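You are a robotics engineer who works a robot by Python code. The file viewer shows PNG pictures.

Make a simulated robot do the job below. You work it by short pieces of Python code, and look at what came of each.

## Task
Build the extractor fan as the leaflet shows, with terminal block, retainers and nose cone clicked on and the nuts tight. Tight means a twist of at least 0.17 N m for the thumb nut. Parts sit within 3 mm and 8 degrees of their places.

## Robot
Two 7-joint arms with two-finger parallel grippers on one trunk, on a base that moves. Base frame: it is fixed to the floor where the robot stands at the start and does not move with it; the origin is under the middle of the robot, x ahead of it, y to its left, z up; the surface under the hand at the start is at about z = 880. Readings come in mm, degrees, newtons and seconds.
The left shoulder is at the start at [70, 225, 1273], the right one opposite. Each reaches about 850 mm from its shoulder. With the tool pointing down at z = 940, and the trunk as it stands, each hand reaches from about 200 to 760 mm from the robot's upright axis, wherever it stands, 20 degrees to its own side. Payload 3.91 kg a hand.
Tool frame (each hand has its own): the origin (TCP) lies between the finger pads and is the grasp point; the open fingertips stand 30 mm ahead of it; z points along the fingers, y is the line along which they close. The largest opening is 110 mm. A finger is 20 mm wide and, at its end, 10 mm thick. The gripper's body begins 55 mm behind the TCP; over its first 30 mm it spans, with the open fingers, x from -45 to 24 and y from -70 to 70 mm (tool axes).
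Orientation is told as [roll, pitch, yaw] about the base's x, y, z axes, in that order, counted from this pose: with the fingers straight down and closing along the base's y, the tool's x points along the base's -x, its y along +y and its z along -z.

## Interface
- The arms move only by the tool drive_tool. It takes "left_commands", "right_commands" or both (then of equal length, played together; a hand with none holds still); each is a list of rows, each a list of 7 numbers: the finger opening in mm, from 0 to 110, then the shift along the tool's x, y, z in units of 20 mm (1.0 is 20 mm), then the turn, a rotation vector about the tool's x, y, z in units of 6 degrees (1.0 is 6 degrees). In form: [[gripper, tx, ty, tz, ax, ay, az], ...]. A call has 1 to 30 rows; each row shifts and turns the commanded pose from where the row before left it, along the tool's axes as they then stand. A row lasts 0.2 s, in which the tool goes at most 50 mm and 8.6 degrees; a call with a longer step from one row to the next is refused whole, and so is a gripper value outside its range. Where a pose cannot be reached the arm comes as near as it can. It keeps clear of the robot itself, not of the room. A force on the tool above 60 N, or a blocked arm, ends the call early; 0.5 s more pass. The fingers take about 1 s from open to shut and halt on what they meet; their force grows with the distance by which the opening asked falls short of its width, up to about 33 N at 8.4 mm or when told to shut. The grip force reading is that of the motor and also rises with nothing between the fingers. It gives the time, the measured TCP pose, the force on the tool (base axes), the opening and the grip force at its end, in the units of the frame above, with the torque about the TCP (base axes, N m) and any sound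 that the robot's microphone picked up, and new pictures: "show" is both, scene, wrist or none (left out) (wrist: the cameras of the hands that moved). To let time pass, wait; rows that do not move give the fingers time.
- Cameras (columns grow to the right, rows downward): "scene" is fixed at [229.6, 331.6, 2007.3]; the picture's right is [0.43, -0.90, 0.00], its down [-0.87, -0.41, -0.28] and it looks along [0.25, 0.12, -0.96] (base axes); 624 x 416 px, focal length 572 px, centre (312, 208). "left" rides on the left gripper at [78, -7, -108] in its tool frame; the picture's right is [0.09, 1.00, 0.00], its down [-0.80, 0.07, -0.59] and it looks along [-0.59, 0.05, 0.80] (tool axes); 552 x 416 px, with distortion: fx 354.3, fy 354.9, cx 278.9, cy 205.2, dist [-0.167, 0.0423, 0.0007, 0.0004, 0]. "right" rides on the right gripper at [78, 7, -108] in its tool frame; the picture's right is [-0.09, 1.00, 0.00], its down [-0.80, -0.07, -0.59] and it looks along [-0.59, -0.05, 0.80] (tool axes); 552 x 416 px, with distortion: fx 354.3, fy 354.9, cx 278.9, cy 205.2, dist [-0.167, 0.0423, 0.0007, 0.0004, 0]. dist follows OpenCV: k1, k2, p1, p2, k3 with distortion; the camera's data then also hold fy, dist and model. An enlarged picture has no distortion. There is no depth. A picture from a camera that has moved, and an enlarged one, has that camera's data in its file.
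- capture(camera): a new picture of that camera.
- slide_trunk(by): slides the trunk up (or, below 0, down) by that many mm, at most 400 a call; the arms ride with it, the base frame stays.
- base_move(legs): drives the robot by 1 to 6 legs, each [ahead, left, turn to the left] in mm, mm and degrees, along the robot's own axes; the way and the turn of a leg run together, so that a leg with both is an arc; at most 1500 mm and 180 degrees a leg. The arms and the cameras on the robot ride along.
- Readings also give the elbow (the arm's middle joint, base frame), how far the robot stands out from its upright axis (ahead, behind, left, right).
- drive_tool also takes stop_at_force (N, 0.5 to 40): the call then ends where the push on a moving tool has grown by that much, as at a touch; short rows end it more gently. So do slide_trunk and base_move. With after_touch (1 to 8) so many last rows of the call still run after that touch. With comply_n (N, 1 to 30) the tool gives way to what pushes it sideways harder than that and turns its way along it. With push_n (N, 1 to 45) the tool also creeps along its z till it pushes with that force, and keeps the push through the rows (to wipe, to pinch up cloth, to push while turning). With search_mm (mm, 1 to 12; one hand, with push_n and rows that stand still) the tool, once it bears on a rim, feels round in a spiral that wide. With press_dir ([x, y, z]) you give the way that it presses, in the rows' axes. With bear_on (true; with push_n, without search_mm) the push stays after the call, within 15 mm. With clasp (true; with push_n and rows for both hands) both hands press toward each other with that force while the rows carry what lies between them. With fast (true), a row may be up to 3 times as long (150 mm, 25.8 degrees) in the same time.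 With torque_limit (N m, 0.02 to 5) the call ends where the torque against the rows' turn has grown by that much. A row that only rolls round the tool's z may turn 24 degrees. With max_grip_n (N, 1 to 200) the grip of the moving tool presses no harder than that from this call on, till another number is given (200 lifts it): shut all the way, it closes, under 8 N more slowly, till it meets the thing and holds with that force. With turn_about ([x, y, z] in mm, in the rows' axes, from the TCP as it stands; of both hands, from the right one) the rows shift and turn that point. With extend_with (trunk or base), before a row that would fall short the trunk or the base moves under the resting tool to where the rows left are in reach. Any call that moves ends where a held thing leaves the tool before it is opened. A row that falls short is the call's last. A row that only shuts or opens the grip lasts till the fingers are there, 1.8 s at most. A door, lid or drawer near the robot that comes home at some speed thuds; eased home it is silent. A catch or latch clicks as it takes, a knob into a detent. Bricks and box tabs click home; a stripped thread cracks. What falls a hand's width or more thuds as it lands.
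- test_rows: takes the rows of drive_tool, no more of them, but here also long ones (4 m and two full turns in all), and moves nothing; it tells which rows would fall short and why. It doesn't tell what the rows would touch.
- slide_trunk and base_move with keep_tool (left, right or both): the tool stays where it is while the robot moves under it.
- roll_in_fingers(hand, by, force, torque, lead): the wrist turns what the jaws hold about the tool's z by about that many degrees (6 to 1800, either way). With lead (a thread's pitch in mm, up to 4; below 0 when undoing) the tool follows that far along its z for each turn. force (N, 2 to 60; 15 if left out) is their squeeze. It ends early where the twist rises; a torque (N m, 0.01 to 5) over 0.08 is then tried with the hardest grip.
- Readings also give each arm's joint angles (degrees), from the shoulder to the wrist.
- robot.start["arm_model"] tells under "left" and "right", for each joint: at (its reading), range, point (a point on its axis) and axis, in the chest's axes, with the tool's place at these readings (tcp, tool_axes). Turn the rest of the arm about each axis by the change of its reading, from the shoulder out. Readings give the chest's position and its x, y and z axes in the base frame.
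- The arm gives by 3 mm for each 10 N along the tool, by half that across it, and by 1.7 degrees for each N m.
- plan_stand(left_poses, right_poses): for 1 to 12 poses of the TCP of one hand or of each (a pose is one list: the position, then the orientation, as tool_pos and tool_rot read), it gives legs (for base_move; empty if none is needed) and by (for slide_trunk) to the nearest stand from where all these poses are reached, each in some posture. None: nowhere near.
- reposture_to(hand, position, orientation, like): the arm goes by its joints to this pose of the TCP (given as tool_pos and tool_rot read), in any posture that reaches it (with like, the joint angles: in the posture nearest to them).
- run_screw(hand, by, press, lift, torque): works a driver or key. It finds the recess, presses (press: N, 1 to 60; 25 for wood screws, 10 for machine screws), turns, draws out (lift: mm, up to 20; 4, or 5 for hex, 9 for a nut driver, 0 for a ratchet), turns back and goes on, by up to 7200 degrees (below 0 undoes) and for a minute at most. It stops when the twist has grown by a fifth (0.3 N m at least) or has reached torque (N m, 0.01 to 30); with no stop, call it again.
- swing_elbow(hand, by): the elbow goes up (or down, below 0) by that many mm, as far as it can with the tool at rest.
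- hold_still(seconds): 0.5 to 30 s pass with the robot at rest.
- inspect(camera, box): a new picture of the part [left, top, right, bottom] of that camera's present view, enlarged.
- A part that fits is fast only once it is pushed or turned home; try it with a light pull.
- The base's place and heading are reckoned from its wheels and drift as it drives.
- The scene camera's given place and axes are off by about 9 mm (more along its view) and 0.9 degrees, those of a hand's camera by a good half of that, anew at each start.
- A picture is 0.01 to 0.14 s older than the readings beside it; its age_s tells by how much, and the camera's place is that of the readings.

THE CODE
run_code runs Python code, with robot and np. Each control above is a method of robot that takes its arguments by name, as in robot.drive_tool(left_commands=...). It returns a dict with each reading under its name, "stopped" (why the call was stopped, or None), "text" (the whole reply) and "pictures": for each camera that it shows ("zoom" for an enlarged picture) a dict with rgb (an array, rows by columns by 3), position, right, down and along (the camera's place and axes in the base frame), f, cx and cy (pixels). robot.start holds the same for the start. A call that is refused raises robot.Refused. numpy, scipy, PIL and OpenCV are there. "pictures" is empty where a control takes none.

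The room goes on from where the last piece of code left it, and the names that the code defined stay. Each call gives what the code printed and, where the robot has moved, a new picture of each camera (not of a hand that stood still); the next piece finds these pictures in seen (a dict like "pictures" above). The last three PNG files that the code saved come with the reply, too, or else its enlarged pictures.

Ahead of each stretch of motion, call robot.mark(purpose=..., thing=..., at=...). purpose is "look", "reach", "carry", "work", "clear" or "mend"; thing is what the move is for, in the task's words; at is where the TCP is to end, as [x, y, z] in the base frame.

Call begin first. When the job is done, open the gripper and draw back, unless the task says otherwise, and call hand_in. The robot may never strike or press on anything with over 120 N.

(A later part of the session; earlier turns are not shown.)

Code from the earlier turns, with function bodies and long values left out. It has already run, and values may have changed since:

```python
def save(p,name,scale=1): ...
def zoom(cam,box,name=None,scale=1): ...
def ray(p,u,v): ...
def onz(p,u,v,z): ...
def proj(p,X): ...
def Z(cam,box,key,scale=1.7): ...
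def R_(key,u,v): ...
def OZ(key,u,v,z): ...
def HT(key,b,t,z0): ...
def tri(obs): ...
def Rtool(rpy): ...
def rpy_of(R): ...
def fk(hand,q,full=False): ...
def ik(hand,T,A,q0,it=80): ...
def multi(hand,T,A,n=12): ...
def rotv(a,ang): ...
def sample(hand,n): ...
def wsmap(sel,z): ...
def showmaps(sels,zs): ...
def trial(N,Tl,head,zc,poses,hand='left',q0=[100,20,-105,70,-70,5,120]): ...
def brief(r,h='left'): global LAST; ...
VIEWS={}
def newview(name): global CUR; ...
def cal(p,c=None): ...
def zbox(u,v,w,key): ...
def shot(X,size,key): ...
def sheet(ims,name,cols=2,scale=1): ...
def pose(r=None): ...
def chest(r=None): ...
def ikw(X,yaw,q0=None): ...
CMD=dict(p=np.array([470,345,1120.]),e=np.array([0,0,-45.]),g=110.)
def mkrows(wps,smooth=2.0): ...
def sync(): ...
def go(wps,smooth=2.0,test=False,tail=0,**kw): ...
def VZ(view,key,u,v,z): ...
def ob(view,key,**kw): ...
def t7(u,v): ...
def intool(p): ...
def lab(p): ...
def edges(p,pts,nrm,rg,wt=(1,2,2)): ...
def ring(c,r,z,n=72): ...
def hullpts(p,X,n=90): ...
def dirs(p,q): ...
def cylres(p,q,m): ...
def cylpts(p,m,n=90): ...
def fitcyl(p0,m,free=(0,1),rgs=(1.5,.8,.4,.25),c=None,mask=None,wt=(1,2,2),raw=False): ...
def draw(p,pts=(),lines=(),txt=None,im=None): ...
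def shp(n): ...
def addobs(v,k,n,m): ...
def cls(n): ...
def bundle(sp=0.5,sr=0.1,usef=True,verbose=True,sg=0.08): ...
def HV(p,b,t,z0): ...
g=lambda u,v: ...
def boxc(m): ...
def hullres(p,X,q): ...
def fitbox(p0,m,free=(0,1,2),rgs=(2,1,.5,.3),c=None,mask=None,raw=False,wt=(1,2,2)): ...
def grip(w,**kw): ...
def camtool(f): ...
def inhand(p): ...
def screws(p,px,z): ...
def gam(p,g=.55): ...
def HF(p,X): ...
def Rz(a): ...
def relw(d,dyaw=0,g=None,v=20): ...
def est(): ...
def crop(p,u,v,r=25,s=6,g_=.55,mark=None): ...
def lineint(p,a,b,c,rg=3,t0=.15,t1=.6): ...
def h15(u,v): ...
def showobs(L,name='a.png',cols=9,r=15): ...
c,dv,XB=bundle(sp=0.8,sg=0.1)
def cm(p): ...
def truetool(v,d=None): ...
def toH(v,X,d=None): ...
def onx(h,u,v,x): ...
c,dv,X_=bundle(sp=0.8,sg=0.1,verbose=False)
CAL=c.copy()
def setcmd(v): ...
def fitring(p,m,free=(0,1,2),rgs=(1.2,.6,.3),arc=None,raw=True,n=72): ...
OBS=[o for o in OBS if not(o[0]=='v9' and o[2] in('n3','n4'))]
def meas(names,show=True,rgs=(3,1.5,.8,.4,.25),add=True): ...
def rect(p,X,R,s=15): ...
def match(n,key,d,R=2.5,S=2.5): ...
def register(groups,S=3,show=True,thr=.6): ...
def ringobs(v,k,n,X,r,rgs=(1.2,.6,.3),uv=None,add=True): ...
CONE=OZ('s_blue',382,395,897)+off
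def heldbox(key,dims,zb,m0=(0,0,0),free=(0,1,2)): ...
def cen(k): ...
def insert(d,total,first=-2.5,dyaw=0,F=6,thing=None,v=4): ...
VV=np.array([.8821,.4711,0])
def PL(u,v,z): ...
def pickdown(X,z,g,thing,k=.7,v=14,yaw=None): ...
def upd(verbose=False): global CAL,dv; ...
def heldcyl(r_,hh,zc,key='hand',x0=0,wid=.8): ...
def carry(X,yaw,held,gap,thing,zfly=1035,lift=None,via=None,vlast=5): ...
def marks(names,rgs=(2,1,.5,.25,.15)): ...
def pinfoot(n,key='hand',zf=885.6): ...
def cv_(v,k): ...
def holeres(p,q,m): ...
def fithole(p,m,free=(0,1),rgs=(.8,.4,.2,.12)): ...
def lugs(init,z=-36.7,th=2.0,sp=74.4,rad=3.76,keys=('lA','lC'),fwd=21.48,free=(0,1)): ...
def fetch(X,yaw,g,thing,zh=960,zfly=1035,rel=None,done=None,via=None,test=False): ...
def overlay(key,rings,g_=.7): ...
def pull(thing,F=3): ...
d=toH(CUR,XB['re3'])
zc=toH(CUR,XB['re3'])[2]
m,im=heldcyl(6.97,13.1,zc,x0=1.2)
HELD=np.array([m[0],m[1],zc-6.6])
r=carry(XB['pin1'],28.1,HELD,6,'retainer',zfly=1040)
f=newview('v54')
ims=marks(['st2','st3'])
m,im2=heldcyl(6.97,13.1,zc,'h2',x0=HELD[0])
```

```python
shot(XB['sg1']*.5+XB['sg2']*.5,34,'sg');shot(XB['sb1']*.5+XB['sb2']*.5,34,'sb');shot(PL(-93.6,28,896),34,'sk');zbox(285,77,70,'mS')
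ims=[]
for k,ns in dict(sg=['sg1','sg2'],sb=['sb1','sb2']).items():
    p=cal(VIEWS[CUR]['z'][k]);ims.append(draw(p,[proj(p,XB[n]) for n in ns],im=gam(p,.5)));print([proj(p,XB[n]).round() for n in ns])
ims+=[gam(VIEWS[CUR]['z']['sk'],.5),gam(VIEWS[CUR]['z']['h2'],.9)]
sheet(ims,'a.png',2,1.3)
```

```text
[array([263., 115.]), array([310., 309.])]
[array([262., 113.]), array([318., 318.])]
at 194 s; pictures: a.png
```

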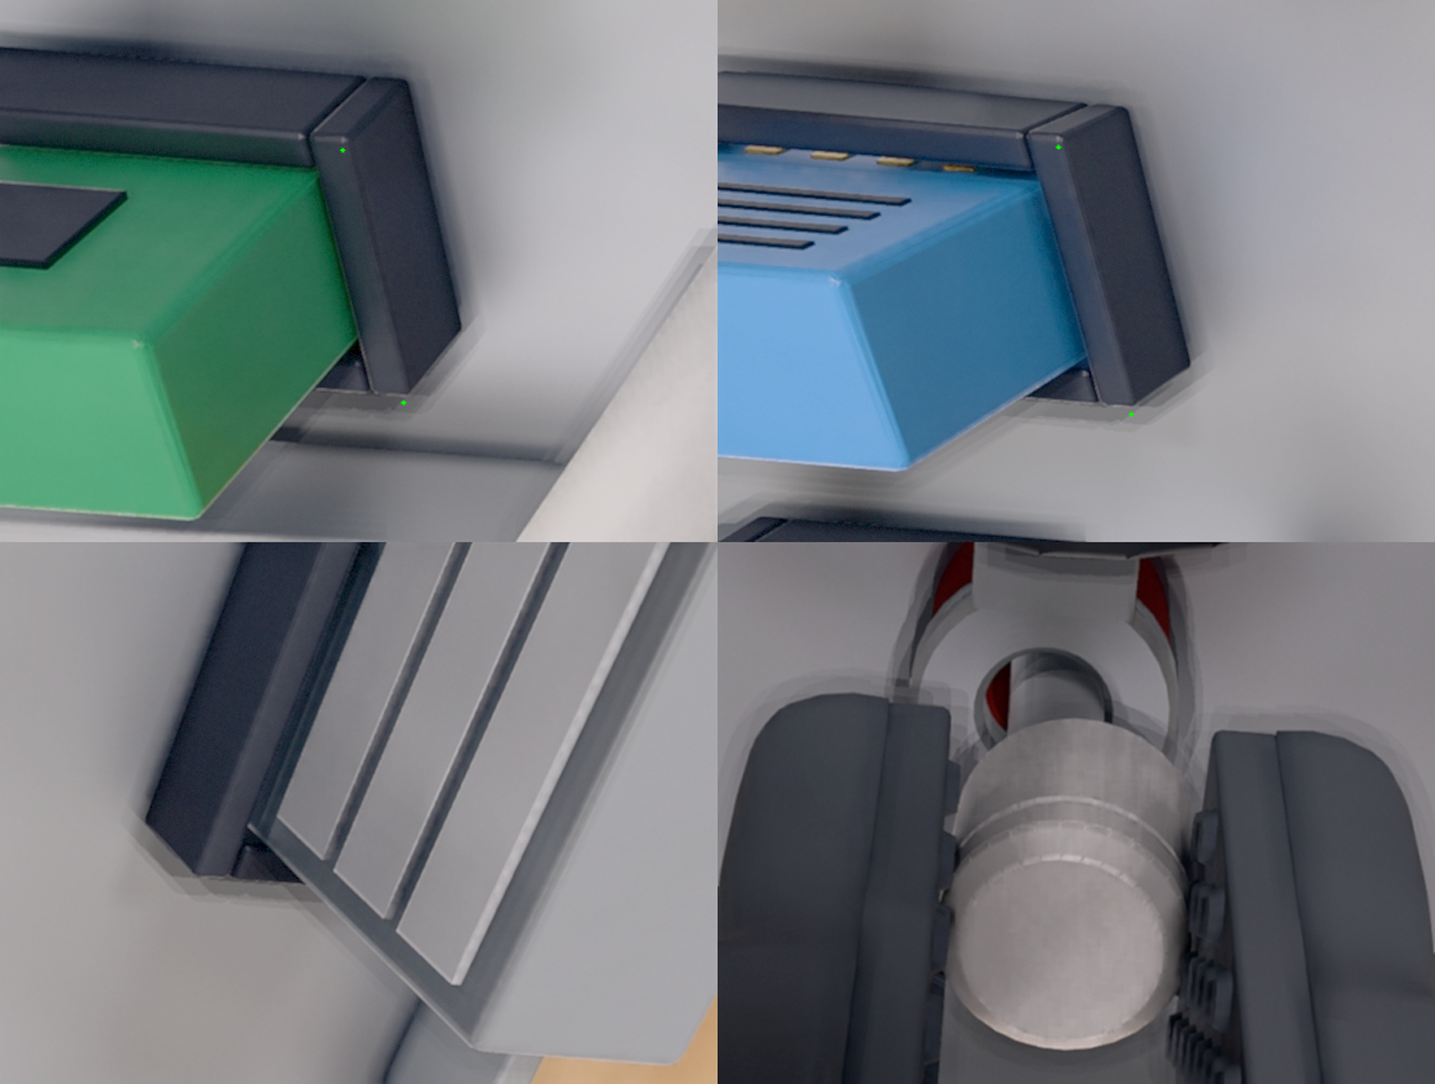

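```python
def t13(u,v): return ((u+.5)/1.3-.5)%552,((v+.5)/1.3-.5)%417
ob(CUR,'sg',sg1=t13(346,139),sg2=t13(408,395));ob(CUR,'sb',sb1=t13(1061,136),sb2=t13(1136,405));upd()
PC=np.mean([XB['st%d'%i] for i in(1,2,3,4)],0);PC[2]=0;print(PC,[XB['st%d'%i].round(2) for i in(1,2,3,4)])
sk3=XB['sk1']-2*((XB['sk1']-PC)@VV)*VV;print(sk3,onz(cv_(CUR,'sk'),*t13(197,876),sk3[2]))
HELD=np.array([.95,.1,-37.8]);P1=toH(CUR,XB['pin1']);print(P1-HELD)
h=inhand(VIEWS[CUR]['z']['h2']);print(onz(h,*t13(1009,705),P1[2]-12),onz(h,*t13(1106,710),P1[2]-9))
ringobs(CUR,'mS','shaft',[420,724,958.5],2.0,(.5,.25,.12),proj(cv_(CUR,'mS'),onz(cal(f,CAL+dv[CUR]),285,78,958.5)))
sheet([overlay('h2',[(P1-[0,0,1],3),(P1-[0,0,9.3],3),(P1-[0,0,16],3)])],'a.png',1,1.2)
```

```text
cal [-0.02  4.47  1.12 -0.11 -0.01 -0.02] true [457.18 744.33 953.7 ] [-0.47 -0.1  27.76] true-cmd [-0.01  1.   -0.71]
[420.08212138 723.63181045   0.        ] [array([394.7 , 639.79, 991.03]), array([504.09, 698.06, 991.02]), array([445.52, 807.45, 991.22]), array([336.02, 749.22, 991.23])]
[409.93043755 813.19591606 895.13937245] [410.4471761  813.84716785 895.13937245]
[-0.60317507 -0.15427418 -5.26965854]
[  1.29265006  -3.59784898 -55.06965854] [ -0.2702552    2.41438219 -52.06965854]
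v54 shaft [420.5  722.81   1.9  958.5 ] (0.88, 0.054)
at 194 s; pictures: a.png
```

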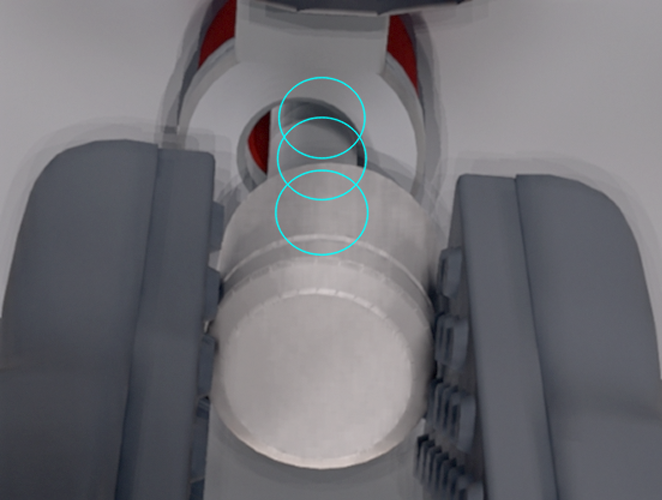

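```python
OBS[:]=[o for o in OBS if o[2]!='shaft']
r=insert([-.4,-.55],-17,first=-2.5,thing='retainer',F=10,v=3)
if 'snap' in r['text']: r=pull('retainer',2.5)
f=newview('v55');print(camtool(f))
sheet([gam(zbox(280,143,110,'h2'),.7),gam(zbox(285,85,70,'mS'),.7)],'b.png',2,.7)
```

```text
t 195.9 stop: None | pos [457.4, 742.7, 938.7] rot [-0.3, -0.2, 27.9] F [1.6, 0.3, 6.5] M [-0.07, -0.01, 0.04] w 12.6 g 33.1 q [79.8, 65.9, -124.5, 46.9, -51.8, 25.0, 101.5] chest [136.7, 47.4, 1385.0]
   >> left joints allow a turn about the tool's z of: [280.0, -90.0]
   >> heard: snap
   meas-cmd [ 0.3 -1.   2. ]
t 197.0 stop: None | pos [457.4, 742.9, 938.7] rot [-0.4, -0.2, 27.8] F [3.6, -0.3, -5.5] M [-0.06, -0.1, 0.02] w 12.6 g 32.8 q [80.3, 66.6, -124.3, 48.0, -52.1, 24.2, 101.4] chest [139.6, 50.6, 1386.4]
   >> left joints allow a turn about the tool's z of: [280.0, -90.0]
   meas-cmd [ 0.3 -0.8 -2.3]
(array([458.47719802, 744.40028538, 940.04408543]), array([-0.35805897, -0.27692748, 27.75676281]))
at 197 s; pictures: scene, left, b.png
```

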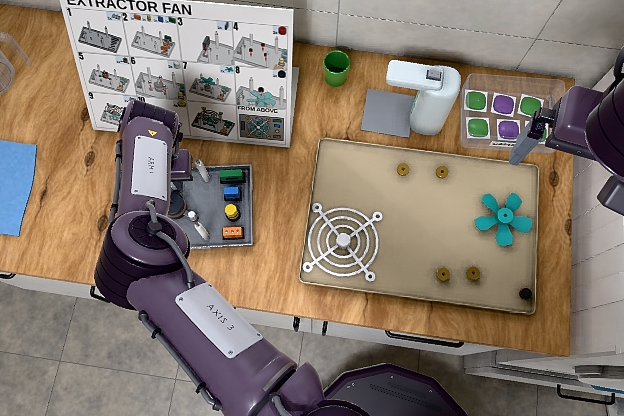

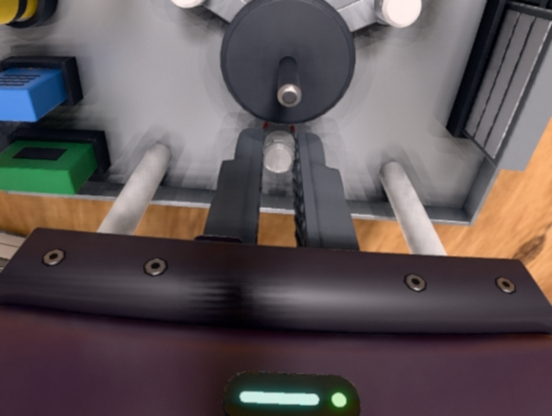

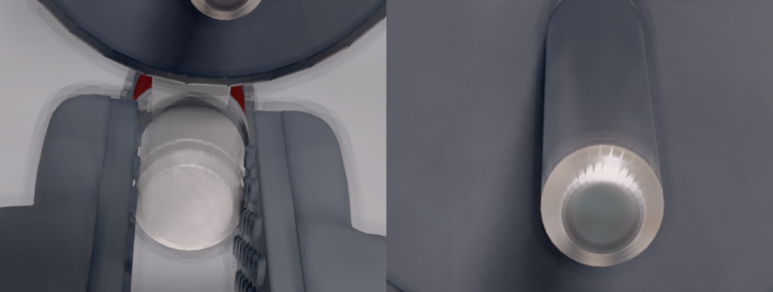

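```python
a,b_,c_=cv_('v16','fan'),cv_('v0','fan'),cv_('v12','fan')
X,e=tri([ray(a,248,250),ray(b_,231,280)]);print(X,e)
m,q,st=fitring(a,[X[0],X[1],15,X[2]],rgs=(2,1,.5,.3));print(m,st)
sheet([draw(a,q,im=gam(a,.75)),gam(c_,.75)],'a.png',2,1.5)
```

```text
[685.4619157  119.32051293 906.85494196] [0.03, 0.03]
[685.45546034 119.52707709  15.98271926 906.85494196] (0.72, 0.05)
at 197 s; pictures: a.png
```

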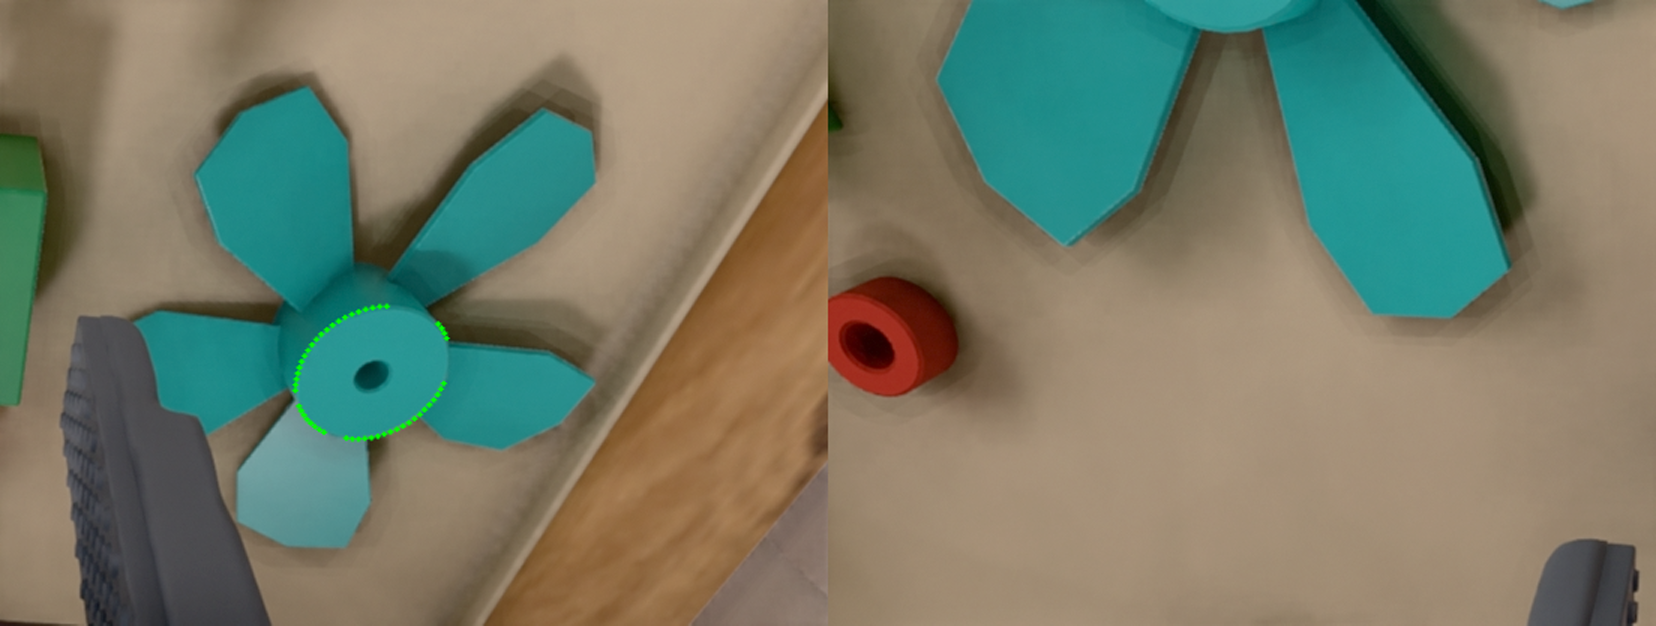

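```python
FAN=np.array([685.45,119.4,907])
def oncyl(p,u,v,c,r):
    o,d=ray(p,u,v);a=d[:2]@d[:2];b=(o[:2]-c[:2])@d[:2];cc=(o[:2]-c[:2])@(o[:2]-c[:2])-r*r;return o+d*(-b-np.sqrt(b*b-a*cc))/a
def pol(X): d=X-FAN;return round(float(np.hypot(*d[:2])),1),round(float(np.degrees(np.arctan2(d[1],d[0])))),round(float(X[2]),1)
for uv in[(303,312),(352,265),(391,272),(427,305),(279,325),(289,390),(370,264)]:
    try: print(uv,pol(oncyl(a,*h15(*uv),FAN,16)))
    except Exception as ex: print(ex)
# blade corners seen in both close views
for ua,uc in[((237,473),(1137,187)),((238,519),(1067,244))]: pass
for ua,uc in[((237,473),(1310,227)),((238,519),(1372,313)),((284,545),(1451,318)),((345,548),(1508,266)),((370,499),(1477,158)),((162,311),(938,77)),((207,433),(1137,187))]:
    X,e=tri([ray(a,*h15(*ua)),ray(c_,*h15(*uc))]);print(pol(X),e)
```

```text
(303, 312) (16.0, 83, 894.8)
(352, 265) (16.0, 32, 885.7)
(391, 272) (16.0, -5, 884.1)
cannot convert float NaN to integer
(279, 325) (16.0, 107, 888.3)
cannot convert float NaN to integer
(370, 264) (16.0, 16, 884.6)
(43.4, -178, 886.1) [0.06, 0.06]
(56.1, -170, 886.8) [0.19, 0.19]
(59.2, -157, 890.8) [0.16, 0.16]
(56.1, -143, 896.6) [0.38, 0.38]
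(42.7, -135, 895.7) [0.15, 0.15]
(47.5, 114, 893.7) [6.68, 6.68]
(39.2, 152, 897.4) [2.5, 2.5]
at 197 s; pictures: none, as the robot has not moved
```

```python
CMD['p'][:2]=[457.3,743.5]
r=fetch(FAN,-10,44,'impeller',zh=970,rel=20,done='retainer')
f=newview('v56');meas(['n4','n2','n1'],show=False);upd()
p=shot(FAN,50,'hub');shot(FAN-[0,0,12],135,'fan');w=cv_(CUR,'hub')
m,q,st=fitring(w,[*FAN[:2],16,907],rgs=(2.5,1.2,.6,.3));print(m.round(2),st);m2,q2,st=fitring(w,[*m[:2],3.6,907],rgs=(.8,.4,.2));print(m2.round(2),st)
sheet([draw(w,np.vstack([q,q2]),im=gam(w,.75)),VIEWS[CUR]['z']['fan']],'a.png',2,1.3)
```

```text
t 198.7 stop: None | pos [457.2, 743.0, 939.2] rot [-0.8, -0.2, 27.9] F [-0.2, -0.3, -0.2] M [0.01, 0.0, 0.02] w 19.7 g 0.1 q [79.8, 66.1, -124.3, 46.9, -52.1, 25.2, 101.2] chest [137.1, 49.6, 1385.3]
   >> left joints allow a turn about the tool's z of: [280.0, -80.0]
t 204.4 stop: None | pos [680.8, 118.1, 971.3] rot [-0.1, -0.3, -9.9] F [0.2, -0.1, 0.7] M [0.0, 0.02, -0.01] w 43.8 g 0.1 q [82.7, -1.0, -111.6, 52.7, -67.9, 6.5, 129.0] chest [140.0, 45.6, 1386.8]
   >> left joints allow a turn about the tool's z of: [120.0, -60.0]
   meas-cmd [-4.7 -1.3  1.3]
n4 [1.1  0.51] 12.61 7.85 (np.float64(0.9), 0.06)
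n2 out of view
n1 out of view
cal [-0.02  4.47  1.1  -0.11 -0.01 -0.03] true [681.69 118.57 972.6 ] [-0.22 -0.23 -9.97] true-cmd [-3.76 -0.83  2.6 ]
[685.83 118.5   16.03 907.  ] (0.96, 0.033)
[685.83 118.5    3.47 907.  ] (1.0, 0.015)
at 204 s; pictures: scene, left, a.png
```

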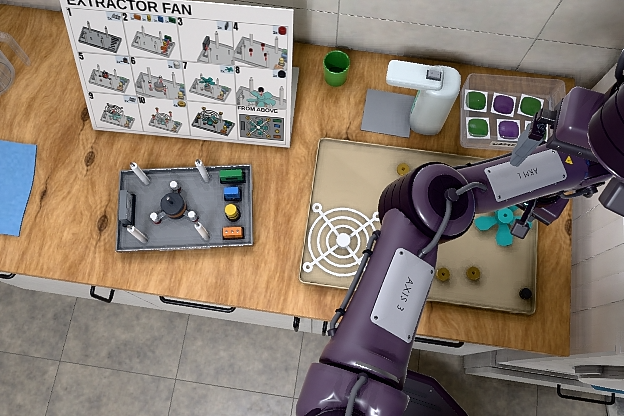

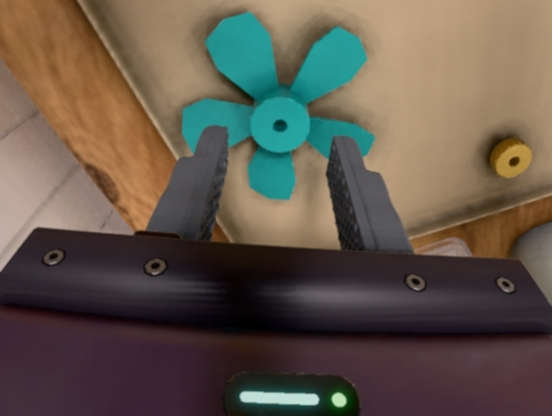

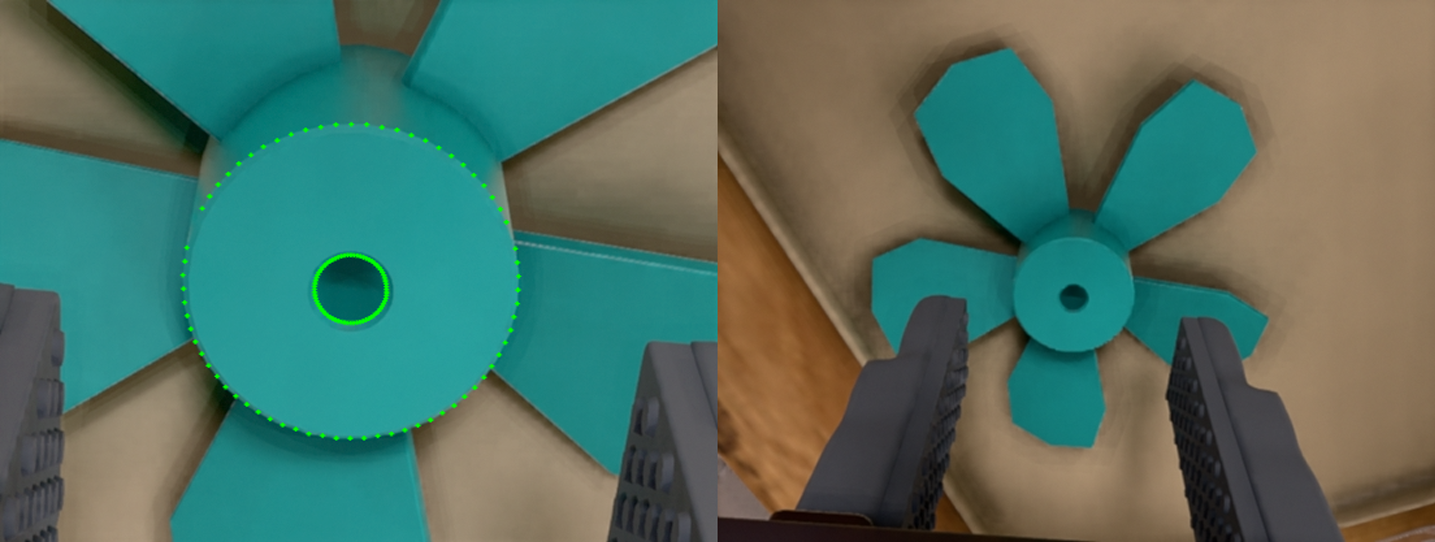

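```python
FAN=np.array([685.83,118.5,907]);e=truetool(CUR)[0]-CMD['p'];t=np.array([*FAN[:2],929.])
robot.mark(purpose='reach',thing='impeller',at=t.tolist())
r=go([(t-.8*e+[0,0,10],None,41,14),(t-.8*e,None,41,6)])
f=newview('v57');h=inhand(zbox(279,158,130,'hub'))
def hubfit(h,x,y,z):
    m,q,st=fitring(h,[x,y,16.03,z],free=(0,1),rgs=(2.5,1.2,.6,.3),arc=lambda D,U:np.abs(D[:,1])<12.5)
    m,q,st=fitring(h,m,rgs=(.3,.2),arc=lambda D,U:np.abs(D[:,1])<12.5)
    X=np.r_[m[:2],m[3]];X=h['position']+(X-h['position'])*16.03/m[2]
    m2,q2,st2=fitring(h,[X[0],X[1],3.47,X[2]],rgs=(.5,.25,.15));print('hub',X.round(2),st,'hole',m2.round(2),st2)
    return X,draw(h,np.vstack([q,q2]),im=gam(h,.75))
X,im=hubfit(h,0,0,-22);sheet([im],'a.png',1,1);print(camtool(f))
```

```text
t 206.3 stop: None | pos [686.0, 118.7, 927.0] rot [0.0, -0.2, -10.5] F [0.1, 0.1, 0.5] M [0.0, 0.02, 0.01] w 41.7 g 0.0 q [77.2, -5.5, -114.6, 42.5, -64.3, 7.5, 124.6] chest [140.1, 45.3, 1386.8]
   >> left joints allow a turn about the tool's z of: [320.0, -140.0]
   meas-cmd [-2.8 -0.5  0.1]
hub [ -0.35   0.32 -21.8 ] (0.58, 0.032) hole [ -0.35   0.32   3.49 -21.8 ] (0.89, 0.032)
(array([686.19880097, 119.34678664, 928.44310217]), array([ -0.01975183,  -0.25903641, -10.55164964]))
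at 206 s; pictures: scene, left, a.png
```

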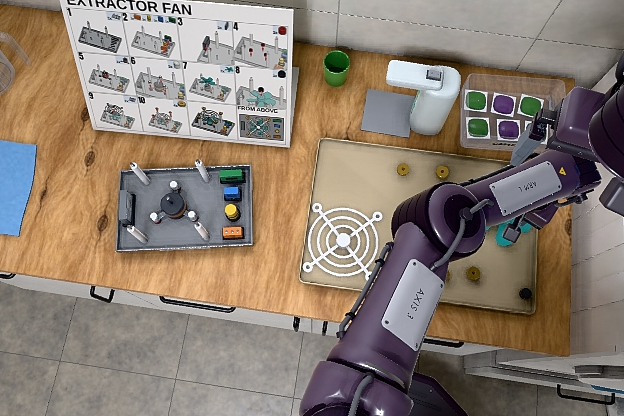

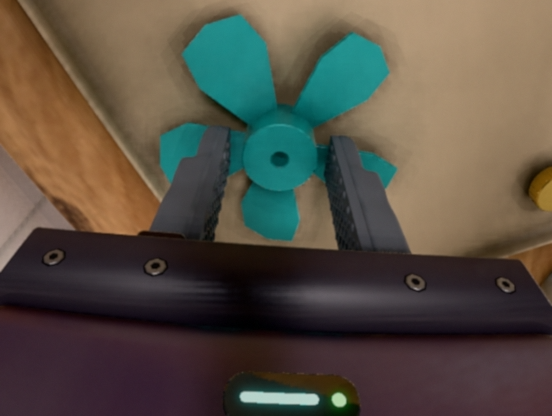

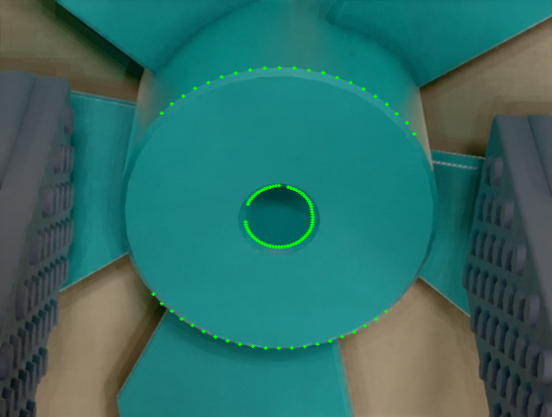

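```python
r=grip(0);assert 29.5<LAST['left_grip_width']<32.5
p=CMD['p'].copy();tgt=np.array([420.3,722.8,1068])
robot.mark(purpose='carry',thing='impeller',at=tgt.tolist())
r=go([([*p[:2],985],None,0,25),([540,440,1065],0,0),(tgt,13,0)],smooth=3)
f=newview('v58');ims=marks(['st1','st3','st4','st2','oo1','oo2','oo3']);upd()
h=inhand(zbox(279,158,130,'hub'));HUB,im=hubfit(h,0,0,-21.8)
shot([420,722.8,960.2],20,'shaft');sheet([im,gam(VIEWS[CUR]['z']['shaft'],.7)],'a.png',2,1)
```

```text
t 207.9 stop: None | pos [686.3, 118.9, 927.2] rot [-0.1, -0.1, -10.1] F [-0.1, 0.1, 0.3] M [0.03, 0.0, 0.01] w 30.1 g 32.7 q [77.1, -5.6, -114.5, 42.1, -64.5, 7.6, 124.7] chest [140.0, 45.5, 1386.8]
   >> left joints allow a turn about the tool's z of: [320.0, -140.0]
t 213.0 stop: None | pos [418.3, 725.0, 1067.3] rot [0.0, -0.2, 12.8] F [0.7, -0.4, 0.1] M [-0.02, 0.0, -0.03] w 30.1 g 33.0 q [96.5, 86.7, -107.7, 69.6, -79.2, 4.1, 78.5] chest [136.8, 50.1, 1386.3]
   >> left joints allow a turn about the tool's z of: [250.0, -90.0]
   meas-cmd [-2.   2.2 -0.7]
st1 [0.65 0.88] 1.97 (1.0, 0.016) True
st3 [1.25 2.4 ] 2.01 (0.99, 0.017) True
st4 not in view
st2 [-0.44  1.58] 1.96 (0.12, 0.016) False
oo1 [0.32 1.21] 2.94 (0.88, 0.032) True
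oo2 [0.31 1.23] 2.94 (0.88, 0.034) True
oo3 [0.33 1.25] 2.97 (0.96, 0.043) False
cal [ 0.04  4.5   1.08 -0.09 -0.03 -0.04] true [ 419.28  724.49 1066.3 ] [-0.03 -0.23 12.78] true-cmd [-1.02  1.69 -1.7 ]
hub [-5.700e-01  1.000e-02 -2.186e+01] (0.58, 0.025) hole [ -0.57   0.     3.47 -21.86] (1.0, 0.01)
at 213 s; pictures: scene, left, a.png
```

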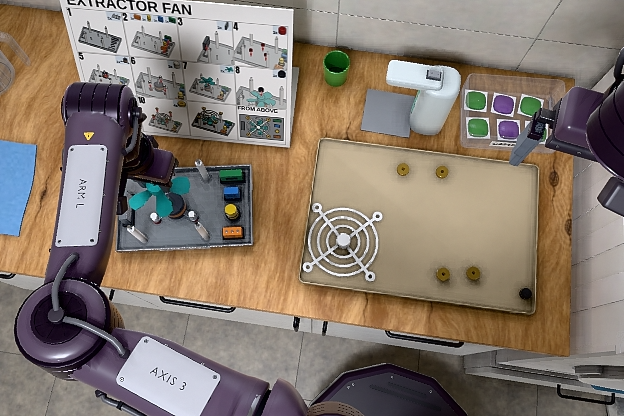

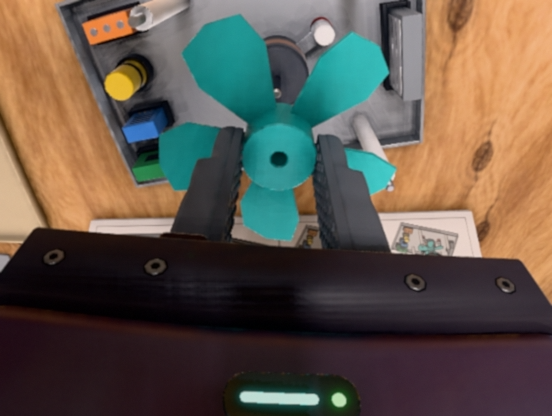

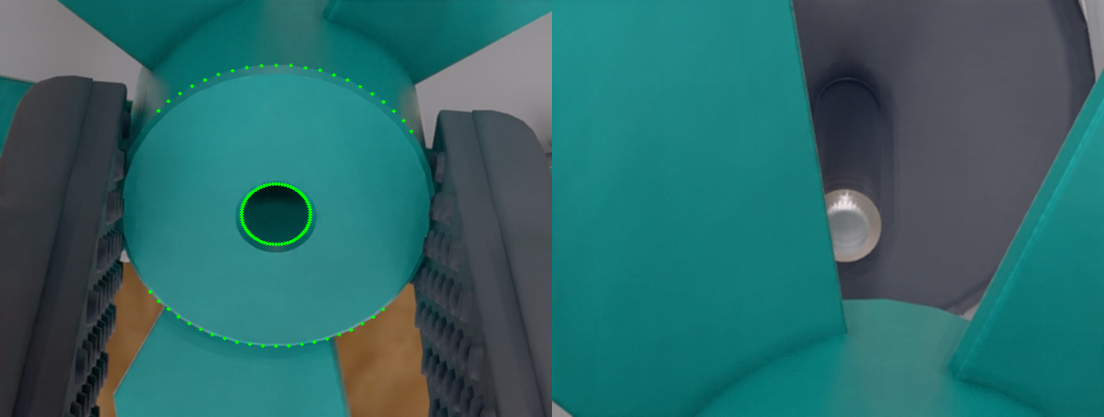

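```python
w=cv_(CUR,'shaft');X=onz(w,296,226,959.2);m,q,st=fitring(w,[X[0],X[1],3,959.2],rgs=(.4,.2,.12),arc=lambda D,U:U[:,0]>282);print(m.round(2),st);ims=[draw(w,q)];r1=ray(w,*proj(w,[m[0],m[1],959.2]))
w2=cv_('v54','mS');X=onz(w2,*proj(w2,[420.5,722.81,957.5]),959.2);m2,q,st=fitring(w2,[X[0],X[1],3,959.2],rgs=(.6,.3,.15));print(m2.round(2),st);ims.append(draw(w2,q));r2=ray(w2,*proj(w2,[m2[0],m2[1],959.2]))
print(tri([r1,r2]),onz(w,296,78,925.6)+Rz(13)@[3,0,0]);sheet(ims,'b.png',2,.6)
```

```text
[420.34 723.     3.01 959.2 ] (0.58, 0.006)
[420.44 722.84   3.   959.2 ] (1.0, 0.007)
(array([420.8826625 , 723.1426291 , 957.50823631]), [0.03, 0.03]) [421.2166084  723.11123426 925.6       ]
at 213 s; pictures: b.png
```

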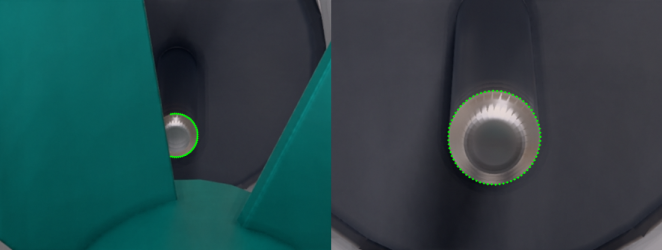

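```python
SHAFT=np.array([420.45,722.95,960.1]);HELD=np.array([-.57,0,-44.7])
d=toH(CUR,SHAFT)-HELD;print(d);setcmd(CUR);CMD['e'][2]=12.8
w=relw([d[0],d[1],d[2]+12],v=20);w2=(w[0]-[0,0,8],None,None,5)
robot.mark(purpose='carry',thing='impeller',at=w2[0].tolist())
r=go([w,w2],smooth=2)
f=newview('v59');ims=marks(['st1','st4','st3','oo1','oo2','oo3']);upd();print(toH(CUR,SHAFT)-HELD)
sheet(ims[:2],'b.png',2,.5)
```

```text
[  0.9516238   -1.70626685 -61.501705  ]
t 214.8 stop: None | pos [420.8, 722.0, 1010.8] rot [0.0, -0.2, 12.8] F [0.4, -0.1, -0.1] M [0.01, -0.01, 0.04] w 30.1 g 32.7 q [88.0, 83.4, -110.9, 67.6, -68.2, 8.2, 81.1] chest [136.8, 50.0, 1386.3]
   >> left joints allow a turn about the tool's z of: [250.0, -90.0]
   meas-cmd [ 0.2 -1.   2. ]
st1 [-0.6   0.36] 1.97 (0.99, 0.032) True
st4 not in view
st3 [-0.47  0.22] 1.98 (1.0, 0.013) True
oo1 [-2.32  2.38] 2.83 (0.49, 0.067) False
oo2 [-1.15  0.69] 2.92 (0.9, 0.045) True
oo3 [-1.17  0.72] 2.93 (0.92, 0.039) True
cal [ 0.07  4.53  1.09 -0.08 -0.04 -0.05] true [ 421.46  722.34 1009.55] [-0.06 -0.17 12.8 ] true-cmd [ 0.88 -0.7   0.75]
[-0.425429    0.87459624 -4.74343028]
at 215 s; pictures: scene, left, b.png
```

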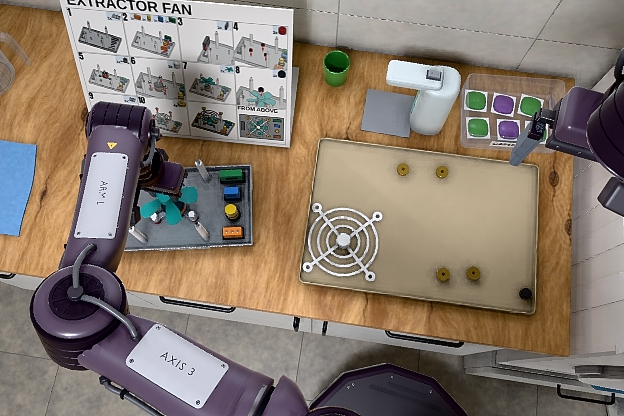

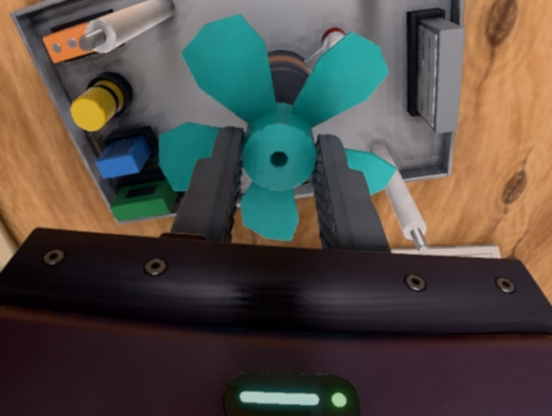

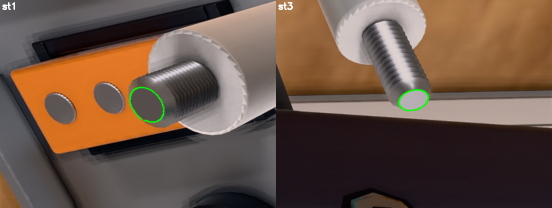

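```python
r=insert([-.4,.8],-41.5,first=-2.5,thing='impeller',F=7,v=4.5)
f=newview('v60');print(camtool(f))
sheet([gam(zbox(279,158,130,'hub'),.8)],'b.png',1,.8)
```

```text
t 217.9 stop: stopped in row 12 (left hand): the force on the tool changed by as much as was asked; the commanded pose now lies on the row's line, as far along as the tool got | pos [421.3, 722.7, 973.1] rot [0.1, -0.2, 12.8] F [0.1, 0.0, 1.0] M [0.0, 0.03, 0.04] w 30.1 g 32.9 q [81.8, 80.3, -112.2, 64.6, -61.2, 11.0, 82.9] chest [136.6, 49.8, 1386.3]
   >> left joints allow a turn about the tool's z of: [260.0, -90.0]
   >> stopped in row 12 (left hand): the force on the tool changed by as much as was asked; the commanded pose now lies on the row's line, as far along as the tool got
(array([420.73065163, 721.67592944, 972.76958096]), array([ 0.04434388, -0.26046264, 12.77533142]))
at 218 s; pictures: scene, left, b.png
```

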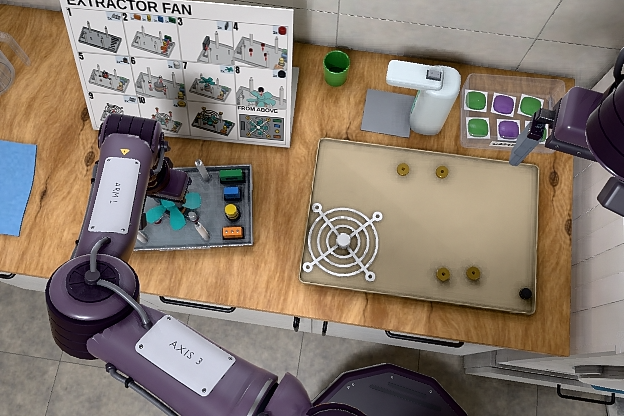

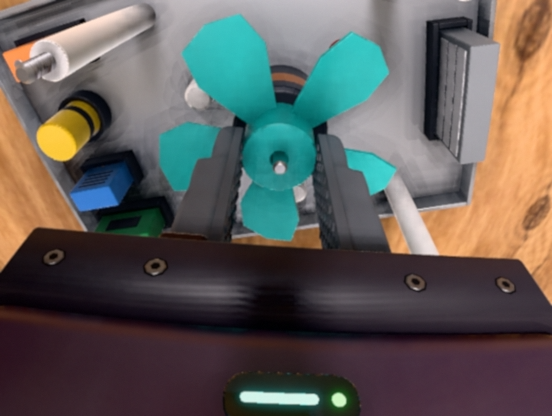

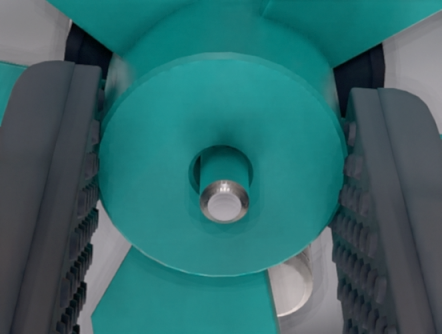

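```python
marks(['st1']);ringobs(CUR,'hub','shaft',SHAFT,2.0,(.4,.2,.12),(224/.8,205/.8),add=False);upd()
CMD['p']=truetool(CUR)[0].copy()
fetch(CONE,-72,36,'nose cone',rel=39,test=True)
r=fetch(CONE,-72,36,'nose cone',zh=965,rel=39,done='impeller')
f=newview('v61');meas(['n1','n2'],show=False);upd()
p=shot([*CONE[:2],892],40,'cone');sheet([gam(p,.55),gam(VIEWS['v12']['z']['cone'],.55)],'a.png',2,1.3)
```

```text
st1 [-0.74 -1.06] 1.96 (0.96, 0.017) True
v60 shaft [419.67 721.87   2.02 960.1 ] (0.96, 0.017)
cal [ 0.06  4.55  1.11 -0.08 -0.03 -0.05] true [421.49 722.54 972.59] [ 0.06 -0.28 12.8 ] true-cmd [ 0.19 -0.16 -0.51]
24 rows: every row is in reach
t 218.9 stop: None | pos [421.1, 722.2, 972.6] rot [0.0, -0.1, 12.8] F [-0.3, -0.4, 0.4] M [-0.02, 0.02, -0.02] w 39.2 g 0.0 q [81.7, 80.4, -112.2, 64.8, -61.1, 11.0, 82.9] chest [136.9, 49.9, 1386.3]
   >> left joints allow a turn about the tool's z of: [260.0, -90.0]
t 224.4 stop: None | pos [557.1, 26.5, 966.5] rot [0.1, -0.1, -71.9] F [0.3, 0.2, 0.2] M [0.01, -0.02, 0.01] w 36.4 g 0.1 q [82.3, -3.6, -111.1, 77.2, -68.2, -3.4, 92.2] chest [139.7, 45.6, 1386.8]
   >> left joints allow a turn about the tool's z of: [170.0, -90.0]
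   meas-cmd [-2.9 -0.3  1.5]
n1 out of view
n2 out of view
no marks
cal [ 0.06  4.55  1.11 -0.08 -0.03 -0.05] true [557.83  27.86 967.58] [ 1.400e-01  3.000e-02 -7.212e+01] true-cmd [-2.14  1.11  2.58]
at 224 s; pictures: scene, left, a.png
```

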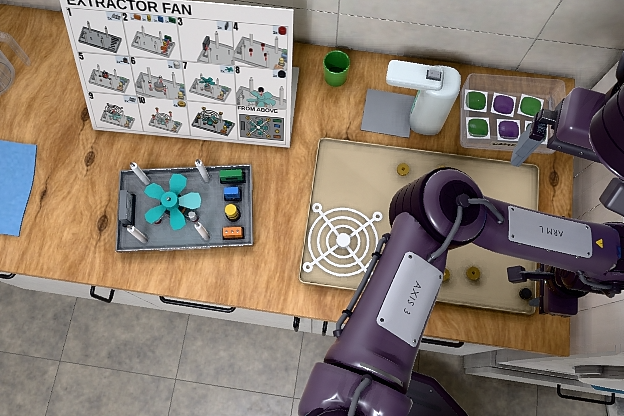

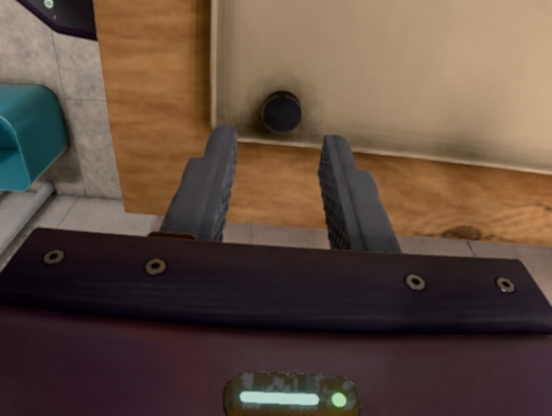

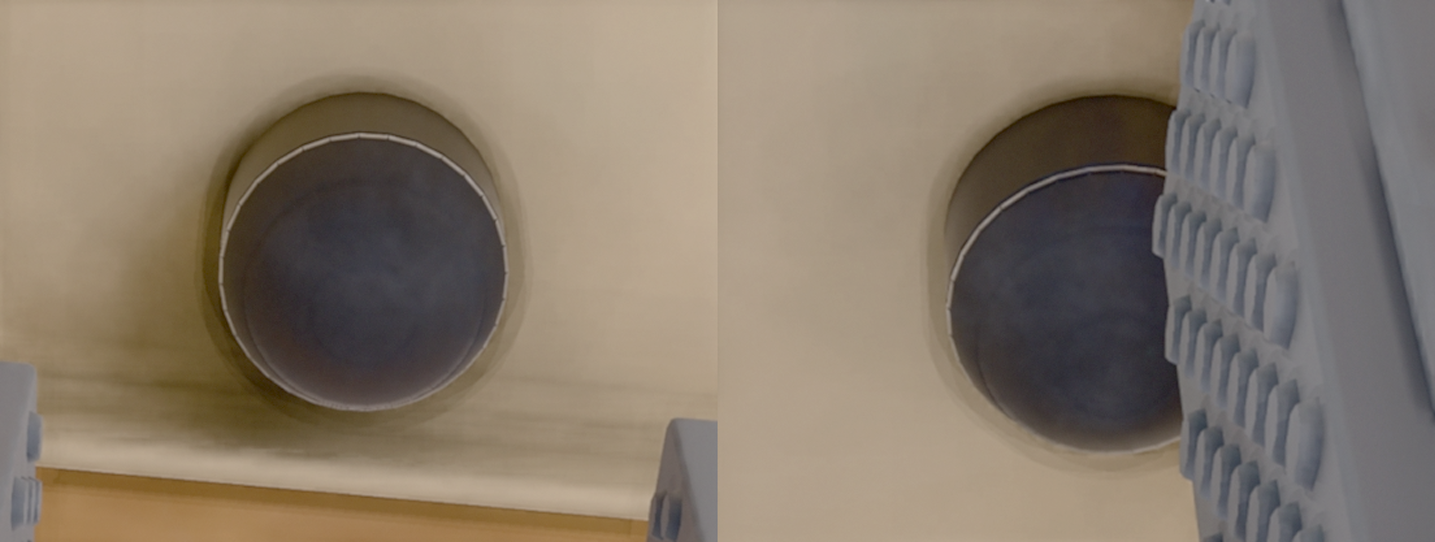

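```python
rays=[]
for v in('v61','v12'):
    w=cv_(v,'cone');mk=(lambda U:U[:,0]<335) if v=='v12' else None
    m,q,st=fitcyl(w,[CONE[0],CONE[1],12,884.2,894],free=(0,1,2,4),raw=True,rgs=(3,1.5,.7,.35,.2),mask=mk);print(v,m.round(2),st)
    if v=='v61': mc=m;im=draw(w,q,[proj(w,ring(m,m[2],m[4]))],im=gam(w,.55))
print(toH(CUR,[mc[0],mc[1],884.2]));sheet([im],'a.png',1,.8)
```

```text
v61 [559.84  27.61  10.82 884.2  894.39] (np.float64(0.88), 0.062)
v12 [560.23  26.45  10.68 884.2  895.12] (np.float64(0.37), 0.067)
[  0.89364159   1.62587114 -83.38573594]
at 224 s; pictures: a.png
```

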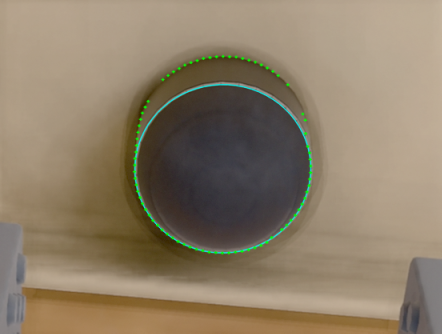

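```python
CONE=np.array([mc[0],mc[1],894.4]);e=truetool(CUR)[0]-CMD['p'];e[2]-=.5;t=np.array([*CONE[:2],917.3])
robot.mark(purpose='reach',thing='nose cone',at=t.tolist())
r=go([(t-.8*e+[0,0,10],None,33,14),(t-.8*e,None,33,6)])
f=newview('v62');h=inhand(zbox(280,145,100,'hand'))
def conefit(h,z,x=0,wid=12):
    m,q,st=fitring(h,[x,0,10.85,z],free=(0,1),rgs=(2,1,.5,.25),arc=lambda D,U:np.abs(D[:,1])<wid)
    m,q,st=fitring(h,m,rgs=(.2,.15),arc=lambda D,U:np.abs(D[:,1])<wid);X=np.r_[m[:2],z];print('cone',m.round(2),st,'by size',(h['position']+(X-h['position'])*10.85/m[2]).round(2))
    return X,draw(h,q,im=gam(h,.55))
X,im=conefit(h,894.4-917.3);sheet([im],'a.png',1,1);print(camtool(f))
```

```text
t 226.1 stop: None | pos [558.7, 26.4, 917.9] rot [-0.1, -0.1, -72.1] F [-1.3, -0.2, -0.3] M [-0.02, 0.01, 0.0] w 33.3 g 0.1 q [76.7, -6.0, -114.7, 69.5, -63.6, -4.7, 87.8] chest [139.7, 45.6, 1386.8]
   >> left joints allow a turn about the tool's z of: [140.0, -100.0]
   meas-cmd [-2.8 -0.3  2.3]
cone [  0.31  -0.36  10.86 -22.9 ] (0.86, 0.058) by size [  0.23  -0.37 -22.76]
(array([558.16618918,  26.88584659, 917.46855199]), array([-2.03069243e-01, -6.88777700e-02, -7.21281275e+01]))
at 226 s; pictures: scene, left, a.png
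```

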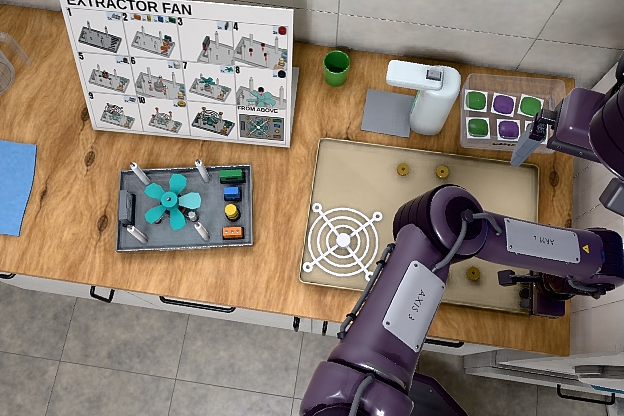

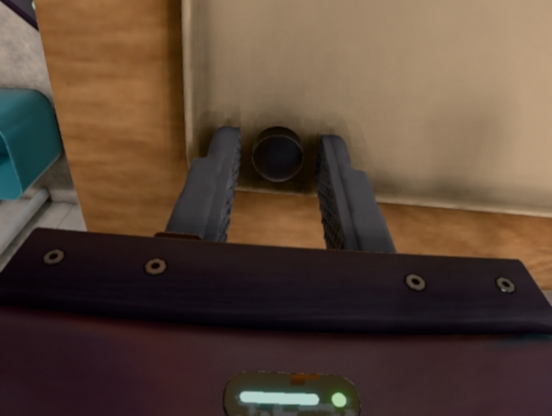

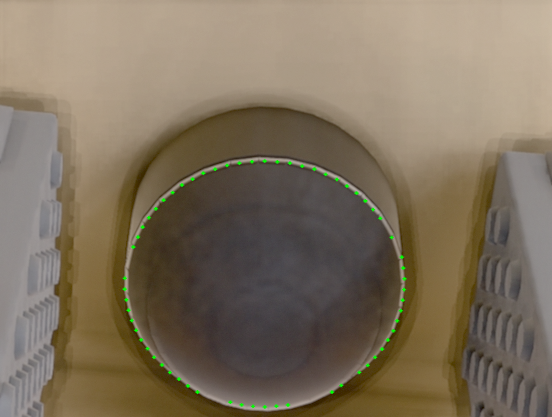

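```python
r=grip(0);assert 19<LAST['left_grip_width']<22
HELD=np.array([.3,0,-33.1]);CMD['p']=CMD['p'].copy()
r=carry(SHAFT,-70,HELD,4,'nose cone',zfly=1040)
f=newview('v63');ims=marks(['st4','st3','st1','st2']);upd()
h=inhand(zbox(280,148,110,'hand'));X,im=conefit(h,-22.9,.3,8.5);HELD=X-[0,0,10.2]
print(toH(CUR,SHAFT)-HELD)
h=inhand(zbox(280,130,130,'hub'));S_=toH(CUR,SHAFT);m,q,st=fitring(h,[S_[0],S_[1],16.03,S_[2]-9.1],free=(0,1),rgs=(1,.5,.25),arc=lambda D,U:D[:,0]<-8);print(m.round(2),st,S_)
sheet([im,draw(h,q,im=gam(h,.7))],'a.png',2,1)
```

```text
t 226.9 stop: None | pos [559.0, 26.1, 918.2] rot [-0.2, -0.1, -72.1] F [-0.7, -0.3, 0.4] M [0.01, 0.0, -0.01] w 20.2 g 32.4 q [76.7, -6.0, -114.7, 69.4, -63.7, -4.6, 87.7] chest [139.7, 45.6, 1386.8]
   >> left joints allow a turn about the tool's z of: [140.0, -100.0]
t 232.6 stop: None | pos [417.7, 722.5, 996.9] rot [0.0, 0.0, -70.2] F [-1.1, 0.1, -0.5] M [0.03, 0.0, 0.01] w 19.7 g 32.8 q [89.6, 82.3, -116.5, 66.9, -64.8, 10.1, -0.8] chest [136.9, 49.6, 1387.2]
   >> left joints allow a turn about the tool's z of: [170.0, -170.0]
   meas-cmd [-2.6 -0.7 -0.3]
st4 [0.77 0.87] 1.99 (1.0, 0.013) True
st3 [0.23 1.27] 1.99 (0.83, 0.012) True
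st1 [ 0.02 -2.29] 1.92 (0.64, 0.067) True
st2 [-1.65 -0.36] 1.98 (0.43, 0.048) False
cal [-0.1   4.64  1.15 -0.05  0.02 -0.03] true [419.28 723.21 995.52] [ 2.0e-02  6.5e-01 -7.0e+01] true-cmd [-1.07 -0.02 -1.68]
cone [ 2.000e-02 -1.500e-01  1.091e+01 -2.290e+01] (0.38, 0.044) by size [ -0.36  -0.19 -22.23]
[ 1.02977316  1.15755097 -2.30861831]
[  0.77   1.09  16.03 -44.51] (0.33, 0.036) [  1.04581516   1.00310342 -35.40861831]
at 233 s; pictures: scene, left, a.png
```

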